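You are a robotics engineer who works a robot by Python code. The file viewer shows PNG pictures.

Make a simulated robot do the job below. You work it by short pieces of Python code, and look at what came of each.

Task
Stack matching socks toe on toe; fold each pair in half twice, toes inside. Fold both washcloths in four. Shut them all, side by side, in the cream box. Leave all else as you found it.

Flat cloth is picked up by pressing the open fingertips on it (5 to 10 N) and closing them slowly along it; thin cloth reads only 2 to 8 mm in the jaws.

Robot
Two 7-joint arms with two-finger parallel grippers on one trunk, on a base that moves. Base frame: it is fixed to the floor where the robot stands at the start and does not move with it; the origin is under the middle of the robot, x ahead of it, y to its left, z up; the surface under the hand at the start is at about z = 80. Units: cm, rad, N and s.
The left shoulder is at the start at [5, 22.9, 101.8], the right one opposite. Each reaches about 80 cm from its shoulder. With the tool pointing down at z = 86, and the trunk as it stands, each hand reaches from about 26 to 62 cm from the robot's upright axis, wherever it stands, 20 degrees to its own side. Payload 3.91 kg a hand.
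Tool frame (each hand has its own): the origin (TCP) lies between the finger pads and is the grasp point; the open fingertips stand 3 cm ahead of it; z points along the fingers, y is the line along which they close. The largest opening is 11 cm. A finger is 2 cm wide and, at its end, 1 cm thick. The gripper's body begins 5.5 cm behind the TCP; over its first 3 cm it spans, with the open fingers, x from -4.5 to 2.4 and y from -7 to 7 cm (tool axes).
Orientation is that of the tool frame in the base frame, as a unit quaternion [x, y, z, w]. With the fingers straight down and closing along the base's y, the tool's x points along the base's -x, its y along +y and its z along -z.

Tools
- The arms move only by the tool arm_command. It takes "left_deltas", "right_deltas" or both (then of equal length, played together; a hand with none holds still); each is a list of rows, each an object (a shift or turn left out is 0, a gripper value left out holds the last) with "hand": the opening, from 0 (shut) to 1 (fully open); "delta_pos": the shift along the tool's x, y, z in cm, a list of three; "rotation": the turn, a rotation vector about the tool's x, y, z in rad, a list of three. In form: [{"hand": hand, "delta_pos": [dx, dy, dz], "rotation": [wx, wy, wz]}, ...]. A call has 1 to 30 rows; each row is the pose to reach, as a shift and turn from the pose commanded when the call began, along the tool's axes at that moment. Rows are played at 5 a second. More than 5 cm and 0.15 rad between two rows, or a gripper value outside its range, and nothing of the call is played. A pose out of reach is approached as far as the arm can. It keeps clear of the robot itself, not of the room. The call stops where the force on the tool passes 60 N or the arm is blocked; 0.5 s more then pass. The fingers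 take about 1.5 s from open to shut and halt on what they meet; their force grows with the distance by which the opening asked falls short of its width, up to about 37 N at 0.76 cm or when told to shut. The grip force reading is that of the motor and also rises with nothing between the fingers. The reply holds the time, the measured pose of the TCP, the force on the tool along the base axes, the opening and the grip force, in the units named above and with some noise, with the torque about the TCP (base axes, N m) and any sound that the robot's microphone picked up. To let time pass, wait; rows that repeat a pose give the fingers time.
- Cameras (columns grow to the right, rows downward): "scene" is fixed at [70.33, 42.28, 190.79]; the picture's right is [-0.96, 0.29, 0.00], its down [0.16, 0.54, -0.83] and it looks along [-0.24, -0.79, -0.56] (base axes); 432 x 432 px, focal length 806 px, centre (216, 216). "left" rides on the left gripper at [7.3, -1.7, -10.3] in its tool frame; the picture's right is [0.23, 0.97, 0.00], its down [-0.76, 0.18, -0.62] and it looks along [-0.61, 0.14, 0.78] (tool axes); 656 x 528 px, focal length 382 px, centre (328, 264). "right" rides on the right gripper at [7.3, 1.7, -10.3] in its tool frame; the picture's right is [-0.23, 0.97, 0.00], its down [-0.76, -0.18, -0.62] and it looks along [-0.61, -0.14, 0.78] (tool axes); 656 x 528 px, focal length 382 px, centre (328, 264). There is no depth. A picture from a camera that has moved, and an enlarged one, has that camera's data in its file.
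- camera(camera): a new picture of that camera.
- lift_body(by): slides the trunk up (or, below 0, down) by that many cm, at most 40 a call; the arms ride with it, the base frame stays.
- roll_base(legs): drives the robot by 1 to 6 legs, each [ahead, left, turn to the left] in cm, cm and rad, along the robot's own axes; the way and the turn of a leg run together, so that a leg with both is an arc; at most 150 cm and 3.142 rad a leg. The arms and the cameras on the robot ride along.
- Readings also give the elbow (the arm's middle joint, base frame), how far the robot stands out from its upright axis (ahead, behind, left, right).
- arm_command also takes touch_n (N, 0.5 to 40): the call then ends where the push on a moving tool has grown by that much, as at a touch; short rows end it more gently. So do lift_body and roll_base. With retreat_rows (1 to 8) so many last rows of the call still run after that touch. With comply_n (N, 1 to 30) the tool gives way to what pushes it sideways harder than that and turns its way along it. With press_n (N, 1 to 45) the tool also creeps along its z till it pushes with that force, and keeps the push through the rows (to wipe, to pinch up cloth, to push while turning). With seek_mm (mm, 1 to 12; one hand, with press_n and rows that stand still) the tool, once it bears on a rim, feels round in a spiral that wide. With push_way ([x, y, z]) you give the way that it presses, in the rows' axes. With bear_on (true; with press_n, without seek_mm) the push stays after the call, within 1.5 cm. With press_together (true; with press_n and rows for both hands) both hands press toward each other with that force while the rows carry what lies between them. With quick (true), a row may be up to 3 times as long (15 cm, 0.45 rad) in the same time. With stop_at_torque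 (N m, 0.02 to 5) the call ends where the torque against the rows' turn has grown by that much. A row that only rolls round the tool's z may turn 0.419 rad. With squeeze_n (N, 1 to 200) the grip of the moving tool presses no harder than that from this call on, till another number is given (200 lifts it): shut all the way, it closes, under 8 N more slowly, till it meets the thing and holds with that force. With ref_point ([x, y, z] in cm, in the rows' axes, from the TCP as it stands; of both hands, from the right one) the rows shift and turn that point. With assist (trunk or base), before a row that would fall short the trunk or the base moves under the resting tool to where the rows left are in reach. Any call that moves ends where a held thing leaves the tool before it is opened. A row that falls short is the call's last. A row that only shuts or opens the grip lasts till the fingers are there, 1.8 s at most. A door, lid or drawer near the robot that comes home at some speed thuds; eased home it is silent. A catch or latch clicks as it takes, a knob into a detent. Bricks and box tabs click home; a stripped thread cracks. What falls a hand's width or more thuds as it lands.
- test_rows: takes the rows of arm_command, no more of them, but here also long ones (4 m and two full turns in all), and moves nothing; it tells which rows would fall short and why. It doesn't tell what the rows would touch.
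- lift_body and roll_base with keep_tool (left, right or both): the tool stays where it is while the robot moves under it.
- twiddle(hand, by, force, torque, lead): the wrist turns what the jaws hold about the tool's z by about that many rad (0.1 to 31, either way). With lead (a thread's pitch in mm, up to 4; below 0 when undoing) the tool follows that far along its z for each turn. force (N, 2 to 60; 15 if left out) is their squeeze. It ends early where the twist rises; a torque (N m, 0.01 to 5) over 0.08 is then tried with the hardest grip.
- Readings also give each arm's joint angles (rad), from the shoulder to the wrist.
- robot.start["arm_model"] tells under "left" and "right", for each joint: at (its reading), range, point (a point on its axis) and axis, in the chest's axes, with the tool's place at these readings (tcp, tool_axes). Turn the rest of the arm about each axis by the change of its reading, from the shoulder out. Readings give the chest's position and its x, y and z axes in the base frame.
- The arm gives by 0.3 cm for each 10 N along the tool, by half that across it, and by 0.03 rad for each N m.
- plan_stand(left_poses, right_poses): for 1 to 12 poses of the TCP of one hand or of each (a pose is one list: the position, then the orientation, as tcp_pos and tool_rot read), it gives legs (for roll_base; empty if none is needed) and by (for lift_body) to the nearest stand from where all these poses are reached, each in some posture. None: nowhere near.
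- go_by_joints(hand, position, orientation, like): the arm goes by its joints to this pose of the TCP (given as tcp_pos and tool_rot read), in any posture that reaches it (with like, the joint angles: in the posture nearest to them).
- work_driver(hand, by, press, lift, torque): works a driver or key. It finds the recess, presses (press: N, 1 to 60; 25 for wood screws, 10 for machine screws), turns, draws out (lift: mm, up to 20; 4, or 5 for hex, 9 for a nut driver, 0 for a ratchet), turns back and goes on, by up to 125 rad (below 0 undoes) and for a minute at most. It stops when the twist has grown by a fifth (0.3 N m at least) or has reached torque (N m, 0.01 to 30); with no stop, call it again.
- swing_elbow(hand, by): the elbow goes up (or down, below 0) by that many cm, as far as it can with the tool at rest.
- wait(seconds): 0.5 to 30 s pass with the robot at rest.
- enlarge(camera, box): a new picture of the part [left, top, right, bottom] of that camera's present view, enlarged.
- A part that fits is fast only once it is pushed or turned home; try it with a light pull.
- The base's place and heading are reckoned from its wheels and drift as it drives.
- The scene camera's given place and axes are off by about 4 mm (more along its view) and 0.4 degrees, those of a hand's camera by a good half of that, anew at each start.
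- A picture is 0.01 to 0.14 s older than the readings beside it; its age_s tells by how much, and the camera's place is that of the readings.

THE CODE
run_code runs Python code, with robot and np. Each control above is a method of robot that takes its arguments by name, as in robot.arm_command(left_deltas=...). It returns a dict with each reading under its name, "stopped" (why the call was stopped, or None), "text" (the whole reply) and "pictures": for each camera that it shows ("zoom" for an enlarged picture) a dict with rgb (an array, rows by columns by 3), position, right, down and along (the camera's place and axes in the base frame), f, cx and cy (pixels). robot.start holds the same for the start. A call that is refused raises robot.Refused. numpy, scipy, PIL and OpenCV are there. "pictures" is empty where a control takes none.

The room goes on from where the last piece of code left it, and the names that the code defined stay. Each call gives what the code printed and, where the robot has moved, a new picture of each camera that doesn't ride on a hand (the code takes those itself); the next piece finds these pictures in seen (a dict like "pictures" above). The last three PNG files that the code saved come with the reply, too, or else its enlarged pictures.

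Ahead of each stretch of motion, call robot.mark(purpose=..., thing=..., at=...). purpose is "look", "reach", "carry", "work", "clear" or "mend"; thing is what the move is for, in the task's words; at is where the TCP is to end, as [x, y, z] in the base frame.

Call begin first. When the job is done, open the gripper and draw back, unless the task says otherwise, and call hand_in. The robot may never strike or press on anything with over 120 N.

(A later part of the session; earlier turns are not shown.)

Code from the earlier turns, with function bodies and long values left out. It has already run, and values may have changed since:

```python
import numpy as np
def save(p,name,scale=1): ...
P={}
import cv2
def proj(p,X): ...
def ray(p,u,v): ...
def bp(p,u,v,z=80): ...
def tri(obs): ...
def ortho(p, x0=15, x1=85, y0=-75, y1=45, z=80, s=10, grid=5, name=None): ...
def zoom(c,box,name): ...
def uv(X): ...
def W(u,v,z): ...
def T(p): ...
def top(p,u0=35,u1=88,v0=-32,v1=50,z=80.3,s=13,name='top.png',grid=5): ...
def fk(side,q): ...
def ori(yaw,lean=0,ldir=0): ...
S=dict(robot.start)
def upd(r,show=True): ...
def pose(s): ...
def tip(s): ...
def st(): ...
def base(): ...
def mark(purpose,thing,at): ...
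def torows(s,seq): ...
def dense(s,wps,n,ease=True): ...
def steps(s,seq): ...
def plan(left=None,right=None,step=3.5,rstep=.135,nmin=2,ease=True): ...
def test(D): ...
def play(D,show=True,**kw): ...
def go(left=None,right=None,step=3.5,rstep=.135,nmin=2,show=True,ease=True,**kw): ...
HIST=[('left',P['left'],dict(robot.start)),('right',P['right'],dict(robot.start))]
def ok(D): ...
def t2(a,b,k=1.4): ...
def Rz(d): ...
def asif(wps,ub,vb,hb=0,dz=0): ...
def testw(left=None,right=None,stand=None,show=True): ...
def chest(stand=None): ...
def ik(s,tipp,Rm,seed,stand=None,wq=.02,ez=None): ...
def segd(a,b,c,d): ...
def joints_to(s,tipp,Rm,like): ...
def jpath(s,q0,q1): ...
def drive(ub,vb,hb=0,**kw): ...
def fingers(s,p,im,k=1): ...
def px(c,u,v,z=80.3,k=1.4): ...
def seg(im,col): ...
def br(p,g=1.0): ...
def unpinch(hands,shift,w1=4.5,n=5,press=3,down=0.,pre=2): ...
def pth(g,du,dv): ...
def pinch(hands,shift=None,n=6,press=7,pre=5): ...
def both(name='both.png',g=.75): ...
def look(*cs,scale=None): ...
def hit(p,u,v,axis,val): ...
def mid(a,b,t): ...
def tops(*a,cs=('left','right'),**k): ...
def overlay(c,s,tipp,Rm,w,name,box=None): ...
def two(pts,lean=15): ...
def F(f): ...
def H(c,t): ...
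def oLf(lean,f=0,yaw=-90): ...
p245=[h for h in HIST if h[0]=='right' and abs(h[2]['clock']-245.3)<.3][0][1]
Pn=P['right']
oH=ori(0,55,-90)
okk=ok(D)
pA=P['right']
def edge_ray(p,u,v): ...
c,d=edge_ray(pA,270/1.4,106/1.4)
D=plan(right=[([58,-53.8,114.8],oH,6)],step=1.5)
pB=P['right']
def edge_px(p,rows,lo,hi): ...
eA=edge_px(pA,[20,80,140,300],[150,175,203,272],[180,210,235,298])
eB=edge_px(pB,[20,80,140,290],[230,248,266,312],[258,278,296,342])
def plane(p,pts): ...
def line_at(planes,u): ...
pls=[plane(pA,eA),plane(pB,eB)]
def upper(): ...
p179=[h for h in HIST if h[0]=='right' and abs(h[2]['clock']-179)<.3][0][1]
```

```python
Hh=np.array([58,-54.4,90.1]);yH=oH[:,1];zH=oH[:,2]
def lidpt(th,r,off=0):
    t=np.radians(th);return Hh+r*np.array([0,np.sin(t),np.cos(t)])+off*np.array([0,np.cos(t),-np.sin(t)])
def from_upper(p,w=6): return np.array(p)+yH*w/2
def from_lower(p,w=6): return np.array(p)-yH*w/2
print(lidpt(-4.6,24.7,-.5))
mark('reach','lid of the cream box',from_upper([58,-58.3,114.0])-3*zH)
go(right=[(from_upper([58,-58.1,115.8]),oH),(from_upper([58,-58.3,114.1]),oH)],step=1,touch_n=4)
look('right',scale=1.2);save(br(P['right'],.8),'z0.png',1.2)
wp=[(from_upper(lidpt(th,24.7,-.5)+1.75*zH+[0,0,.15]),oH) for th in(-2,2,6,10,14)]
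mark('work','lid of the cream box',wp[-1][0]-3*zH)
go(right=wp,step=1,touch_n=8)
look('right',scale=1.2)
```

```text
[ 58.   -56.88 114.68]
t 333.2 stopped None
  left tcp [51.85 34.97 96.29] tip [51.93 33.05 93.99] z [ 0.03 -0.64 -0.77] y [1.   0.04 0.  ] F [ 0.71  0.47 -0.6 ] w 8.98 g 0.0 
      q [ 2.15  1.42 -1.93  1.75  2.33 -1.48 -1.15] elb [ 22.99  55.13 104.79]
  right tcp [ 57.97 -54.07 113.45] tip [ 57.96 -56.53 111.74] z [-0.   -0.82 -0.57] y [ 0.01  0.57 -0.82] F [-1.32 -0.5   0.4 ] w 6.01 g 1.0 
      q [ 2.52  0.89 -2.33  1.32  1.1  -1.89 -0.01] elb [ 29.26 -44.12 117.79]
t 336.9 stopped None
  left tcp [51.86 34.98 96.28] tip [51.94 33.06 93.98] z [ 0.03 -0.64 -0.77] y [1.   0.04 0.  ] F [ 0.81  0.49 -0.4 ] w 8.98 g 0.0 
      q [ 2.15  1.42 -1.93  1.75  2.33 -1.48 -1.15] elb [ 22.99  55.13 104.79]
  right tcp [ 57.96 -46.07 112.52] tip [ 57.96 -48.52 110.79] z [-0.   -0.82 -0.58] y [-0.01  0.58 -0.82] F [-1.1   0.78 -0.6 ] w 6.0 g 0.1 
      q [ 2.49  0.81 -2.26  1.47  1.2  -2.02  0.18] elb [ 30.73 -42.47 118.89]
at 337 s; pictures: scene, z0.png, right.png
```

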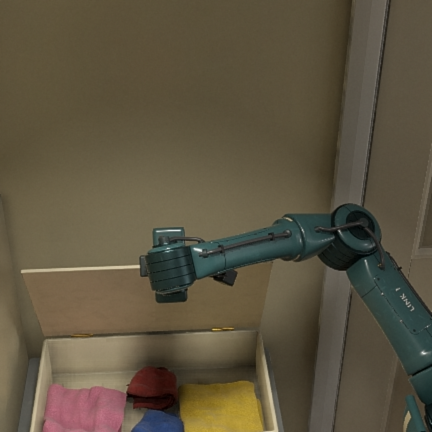

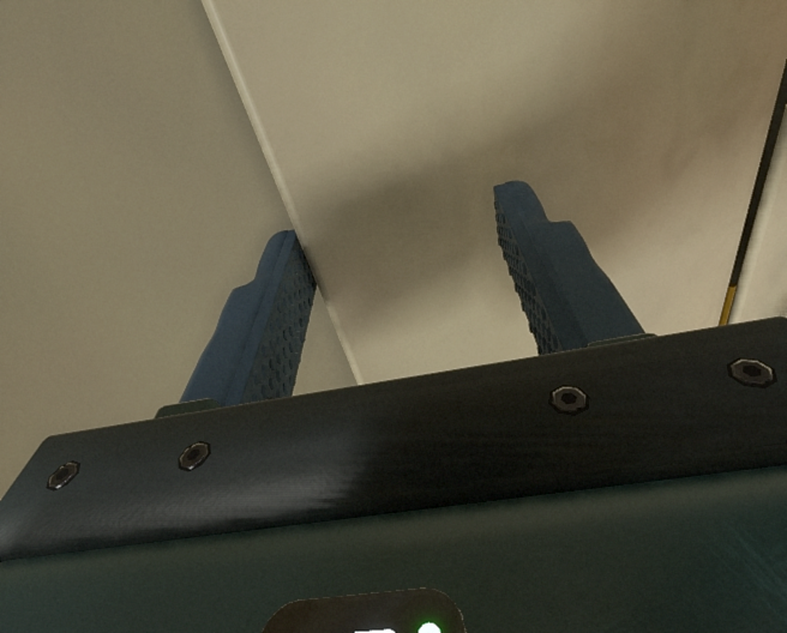

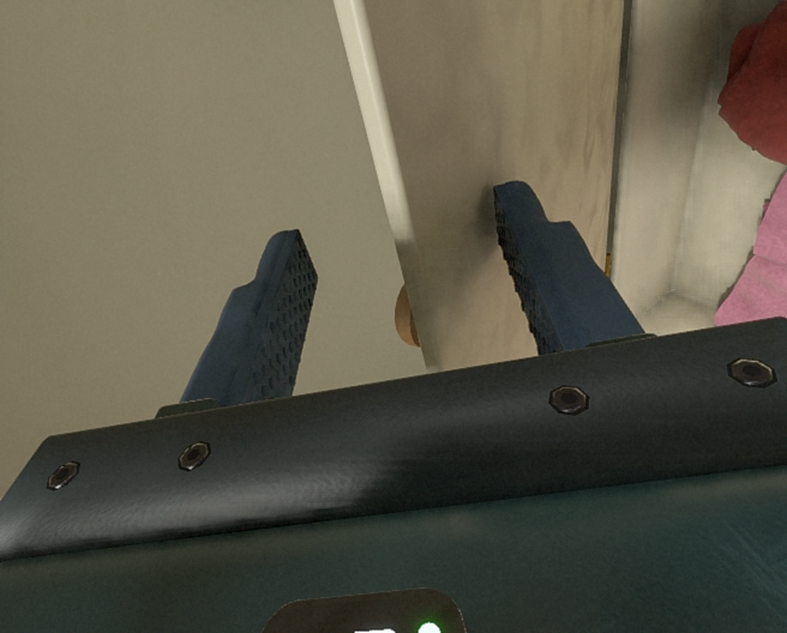

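```python
def lower(): p,Rm=pose('right');return tip('right')+Rm[:,1]*S['right_gripper_width']/2
def FL(p,lean,w=6): o=ori(0,lean,-90);return (np.array(p)-o[:,1]*w/2,o)
wp=[FL(lidpt(th,r),ln) for th,r,ln in[(30,20.1,58),(40,20.7,61),(50,21.4,62),(60,22,60),(70,22.5,57),(80,22.8,55)]]
D=plan(right=wp,step=1.5)
if ok(D):
    mark('work','lid of the cream box',wp[-1][0]-3*zH)
    play(D);print(lower())
    look('right',scale=1.4)
    zz=robot.enlarge(camera='right',box=[300,60,560,300])['pictures']['zoom'];save(br(zz,.7),'z0.png',1.5)
```

```text
18 rows; every row is in reach
t 340.8 stopped None
  left tcp [51.87 34.97 96.25] tip [51.95 33.04 93.95] z [ 0.03 -0.64 -0.77] y [1.   0.04 0.  ] F [ 0.75  0.78 -0.7 ] w 8.98 g 0.0 
      q [ 2.15  1.42 -1.93  1.76  2.33 -1.48 -1.15] elb [ 22.97  55.23 104.91]
  right tcp [ 58.02 -31.26  98.13] tip [ 58.02 -33.73  96.43] z [-0.   -0.82 -0.57] y [ 0.    0.57 -0.82] F [-2.02  0.77 -2.  ] w 6.02 g 1.1 
      q [ 2.29  0.53 -2.33  1.73  1.52 -1.94  0.84] elb [ 37.79 -35.52 118.89]
[ 58.02 -32.02  93.95]
at 341 s; pictures: scene, right.png, z0.png
```

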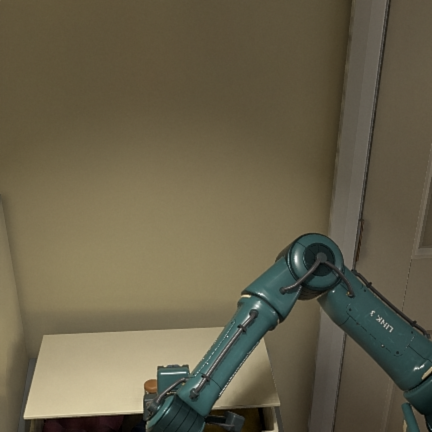

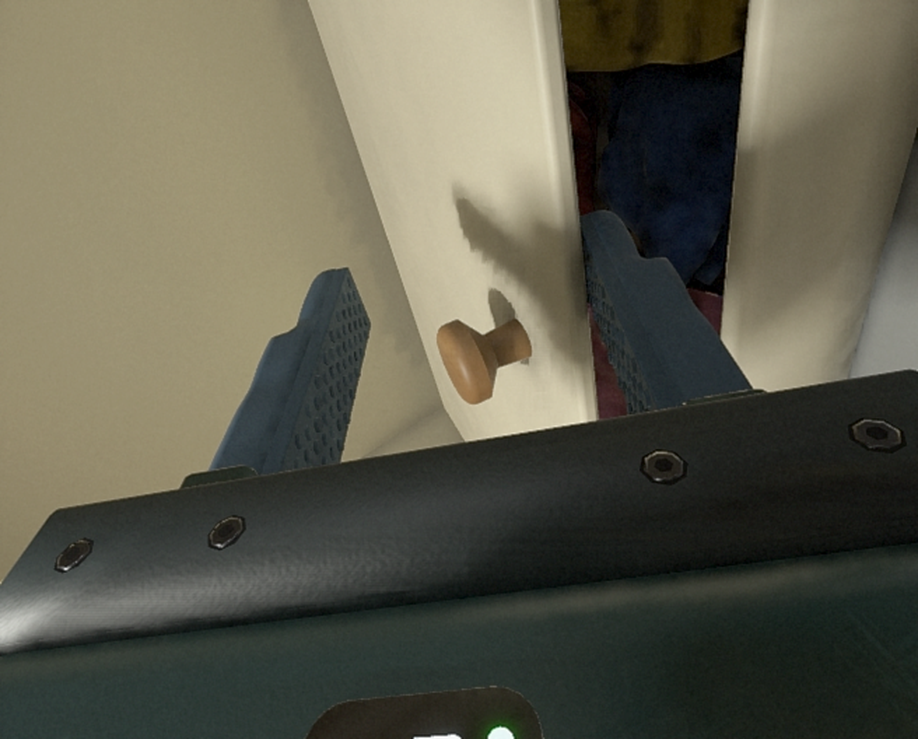

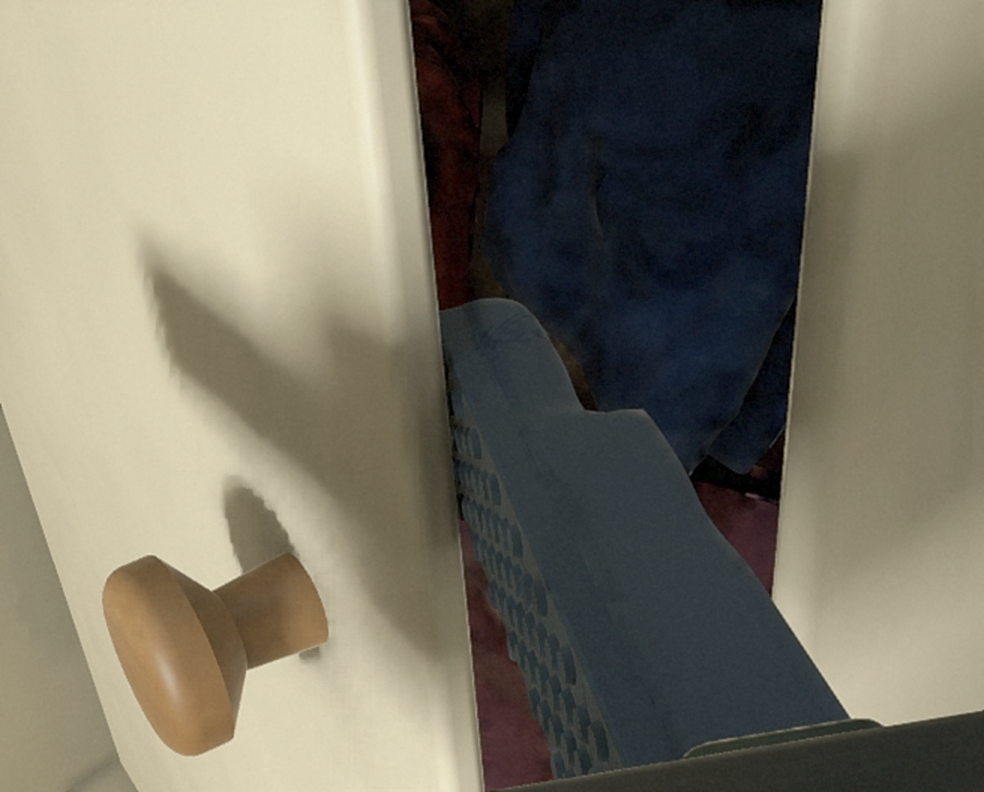

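```python
mark('work','lid of the cream box',FL([58,-31.2,90.3],55)[0]-3*zH)
go(right=[FL([58,-31.5,92.3],55),FL([58,-31.25,91.2],55)],step=.8,show=False)
r=go(right=[FL([58,-31.2,89.9],55)],step=.15,ease=False,touch_n=2.5);print(lower(),r['text'][:200])
look('right',scale=1.2)
zz=robot.enlarge(camera='right',box=[340,80,560,280])['pictures']['zoom'];save(br(zz,.7),'z0.png',1.4)
```

```text
t 344.6 stopped stopped in row 10 (right hand): the force on the tool changed by as much as was asked; the commanded pose now lies on the row's line, as far along as the tool got
  left tcp [51.86 34.97 96.26] tip [51.94 33.05 93.96] z [ 0.03 -0.64 -0.77] y [1.   0.04 0.  ] F [ 0.79  0.59 -0.4 ] w 8.98 g 0.0 
      q [ 2.15  1.42 -1.93  1.76  2.33 -1.48 -1.15] elb [ 22.99  55.15 104.9 ]
  right tcp [ 57.96 -30.45  94.52] tip [ 57.96 -32.91  92.79] z [-0.   -0.82 -0.58] y [ 0.    0.58 -0.82] F [-1.26  0.13  0.1 ] w 5.98 g 0.0 
      q [ 2.21  0.52 -2.33  1.75  1.51 -1.91  0.92] elb [ 39.24 -35.2  117.19]
[ 57.96 -31.19  90.35] clock: 344.6
left_tcp_pos: [58.3, 22.66, 96.26]
left_tool_rot: [0.722, 0.601, -0.262, 0.219]
left_ft_force: [0.9, 0.4, -0.4]
left_wrist_torque: [-0.07, 0.1, -0.07]
left_gripper_width: 8.98
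left_grip_f
at 345 s; pictures: scene, right.png, z0.png
```

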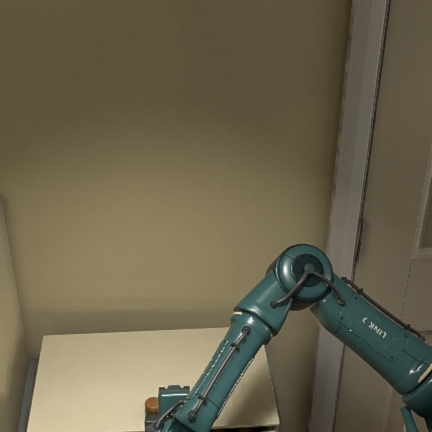

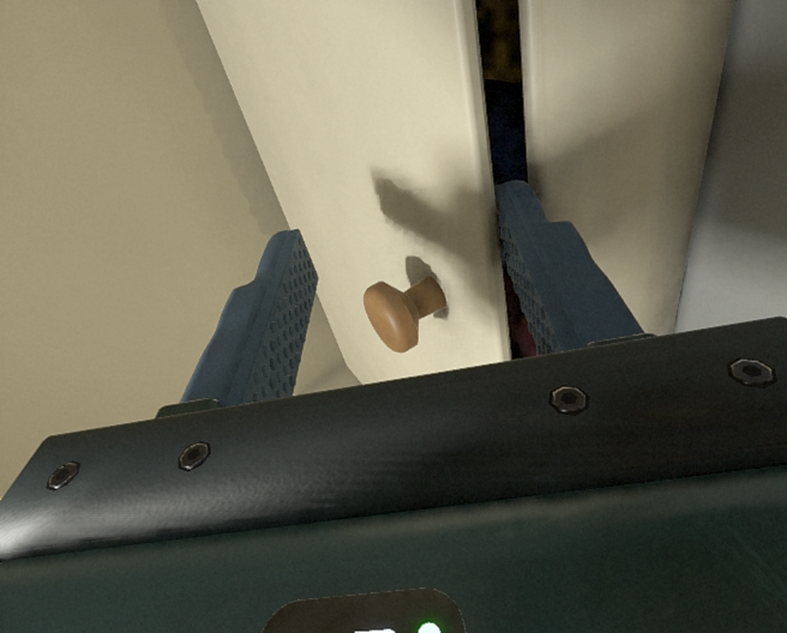

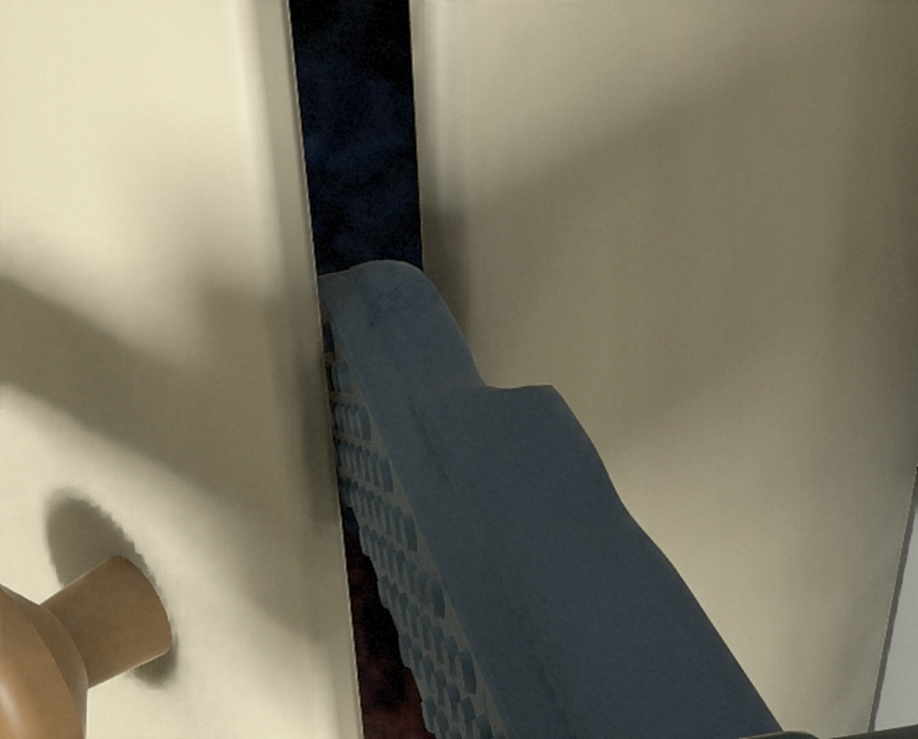

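```python
l0=lower().copy()
mark('work','lid of the cream box',FL(l0+[0,2.2,-.5],55)[0]-3*zH)
r=go(right=[FL(l0+[0,.6,.03],55),FL(l0+[0,1.0,-.12],55),FL(l0+[0,1.4,-.45],55),FL(l0+[0,2.2,-.5],55)],step=.16,ease=False,touch_n=6);print(lower());print([l for l in r['text'].split('\n') if 'sound' in l or 'heard' in l or 'click' in l or 'thud' in l])
look('right',scale=1.2)
```

```text
t 348.4 stopped None
  left tcp [51.86 34.97 96.27] tip [51.94 33.05 93.97] z [ 0.03 -0.64 -0.77] y [1.   0.04 0.  ] F [ 0.77  0.69 -0.6 ] w 8.98 g 0.1 
      q [ 2.15  1.42 -1.93  1.76  2.33 -1.48 -1.15] elb [ 22.97  55.24 104.89]
  right tcp [ 58.05 -28.25  94.02] tip [ 58.06 -30.7   92.29] z [ 0.   -0.82 -0.58] y [-0.    0.58 -0.82] F [-1.65  0.04 -0.3 ] w 5.99 g 0.0 
      q [ 2.18  0.47 -2.3   1.73  1.54 -1.92  0.96] elb [ 40.15 -33.77 117.  ]
[ 58.05 -28.98  89.84]
['heard: thud']
at 348 s; pictures: scene, right.png
```

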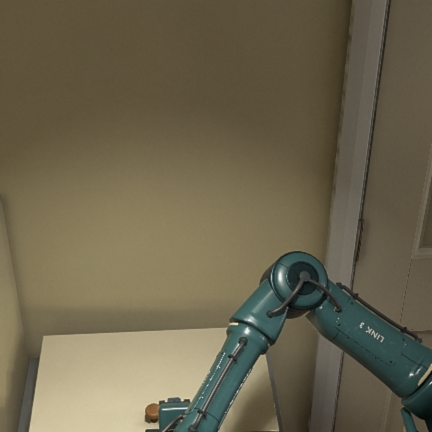

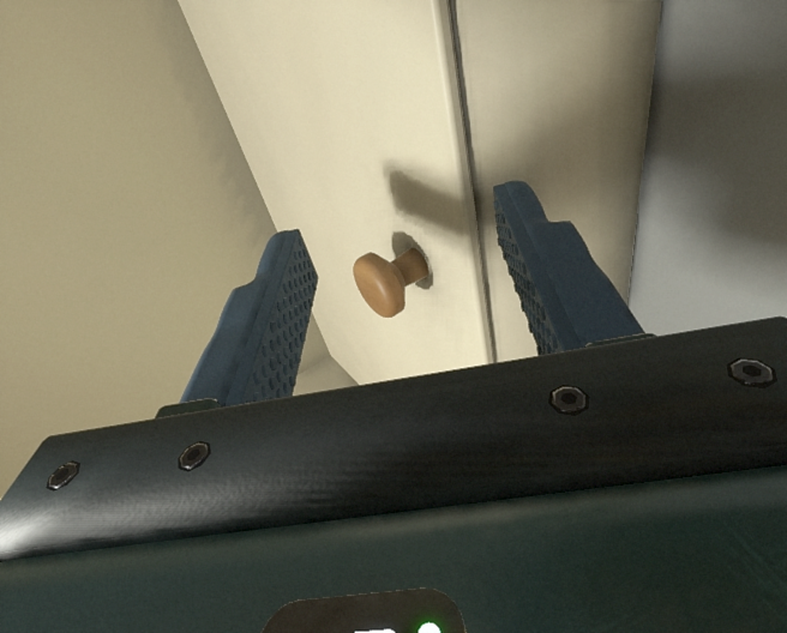

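```python
mark('clear','cream box',[52,-12,102])
D=plan(right=[([58,-24,94],oH,9),([52,-14,100],ori(0,35,-90),11)],left=[([52,33,94],None,11)])
if ok(D):
    play(D)
    look('left','right',scale=1.2)
    q=proj(T(P['left']),np.array([62,-30,86]));print(q)
    a=robot.enlarge(camera='left',box=[int(q[0]-130),int(q[1]-70),int(q[0]+130),int(q[1]+70)])['pictures']['zoom'];save(br(a,.9),'z0.png',1.4)
```

```text
7 rows; every row is in reach
t 350.3 stopped None
  left tcp [51.95 34.88 96.29] tip [52.03 32.96 93.99] z [ 0.03 -0.64 -0.77] y [1.   0.04 0.  ] F [ 0.98  0.63 -0.6 ] w 10.98 g 0.0 
      q [ 2.15  1.41 -1.93  1.75  2.33 -1.48 -1.15] elb [ 23.08  55.16 104.91]
  right tcp [ 51.96 -12.23 102.5 ] tip [ 51.97 -13.96 100.05] z [ 0.   -0.58 -0.82] y [ 0.    0.82 -0.58] F [-0.63  0.06  0.1 ] w 11.0 g 0.1 
      q [ 2.42  0.24 -2.09  1.68  2.11 -1.86  1.09] elb [ 37.14 -26.75 124.19]
[315.44 277.85]
at 350 s; pictures: scene, left.png, right.png, z0.png
```

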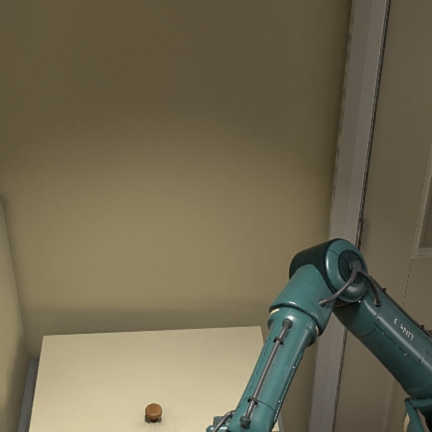

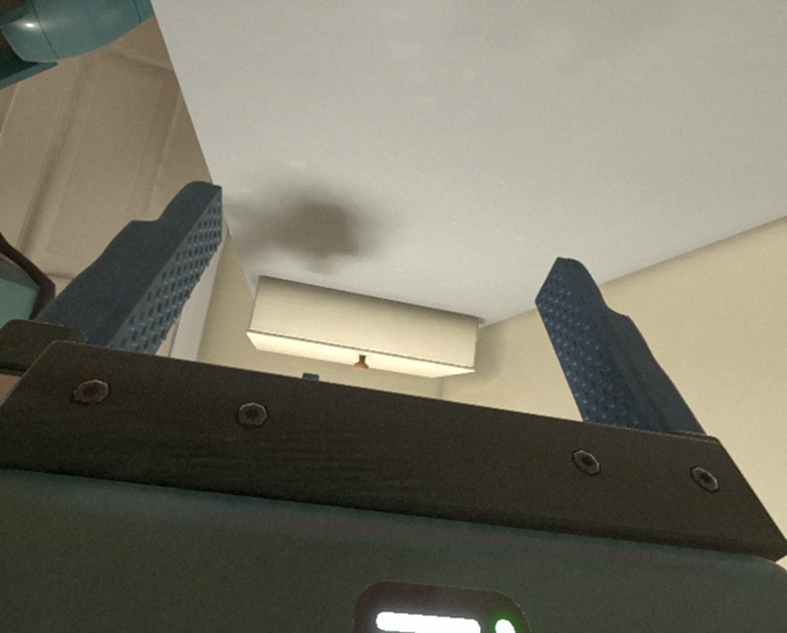

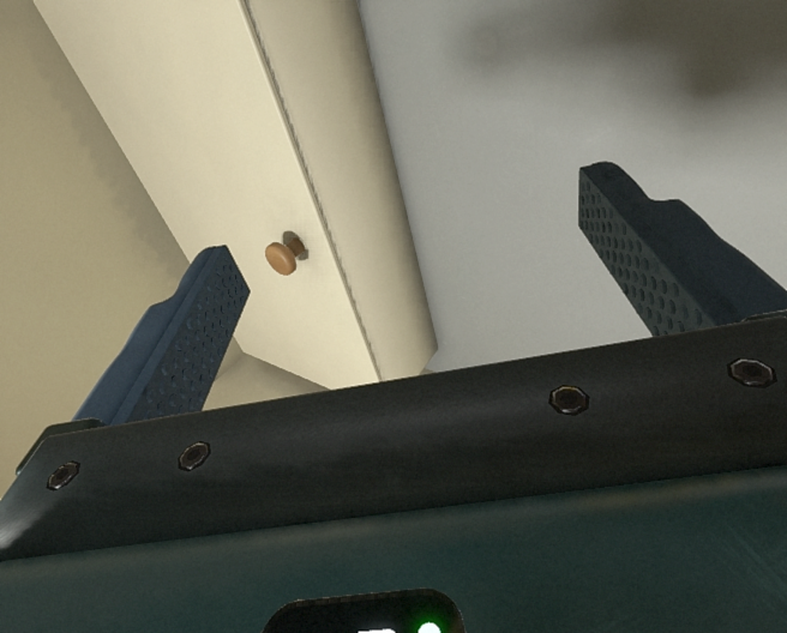

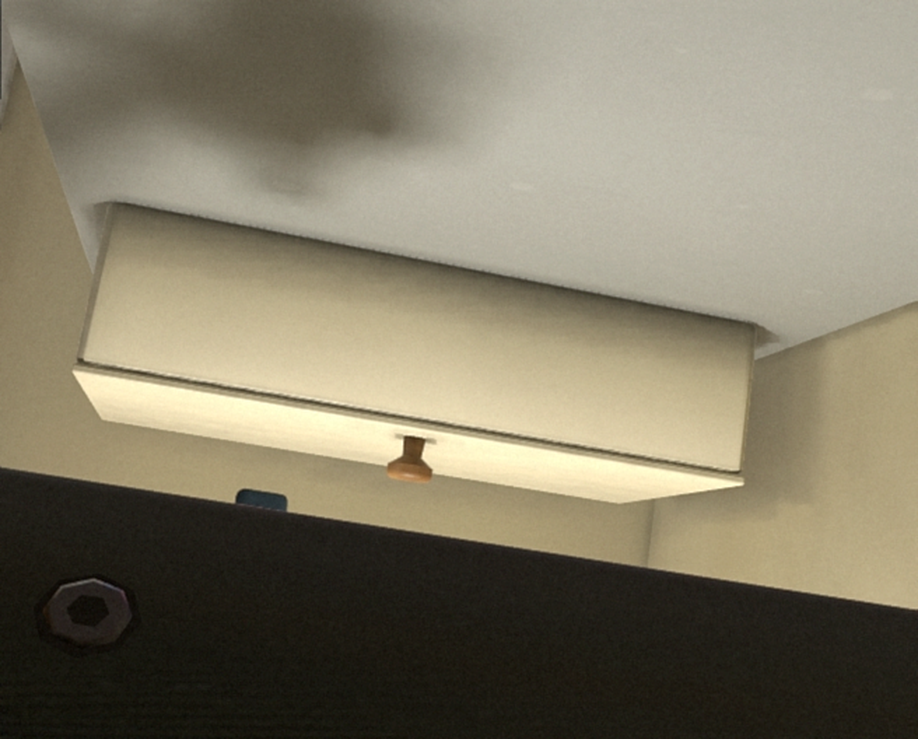

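Request:
hand_in()

```text
Handed in.
```

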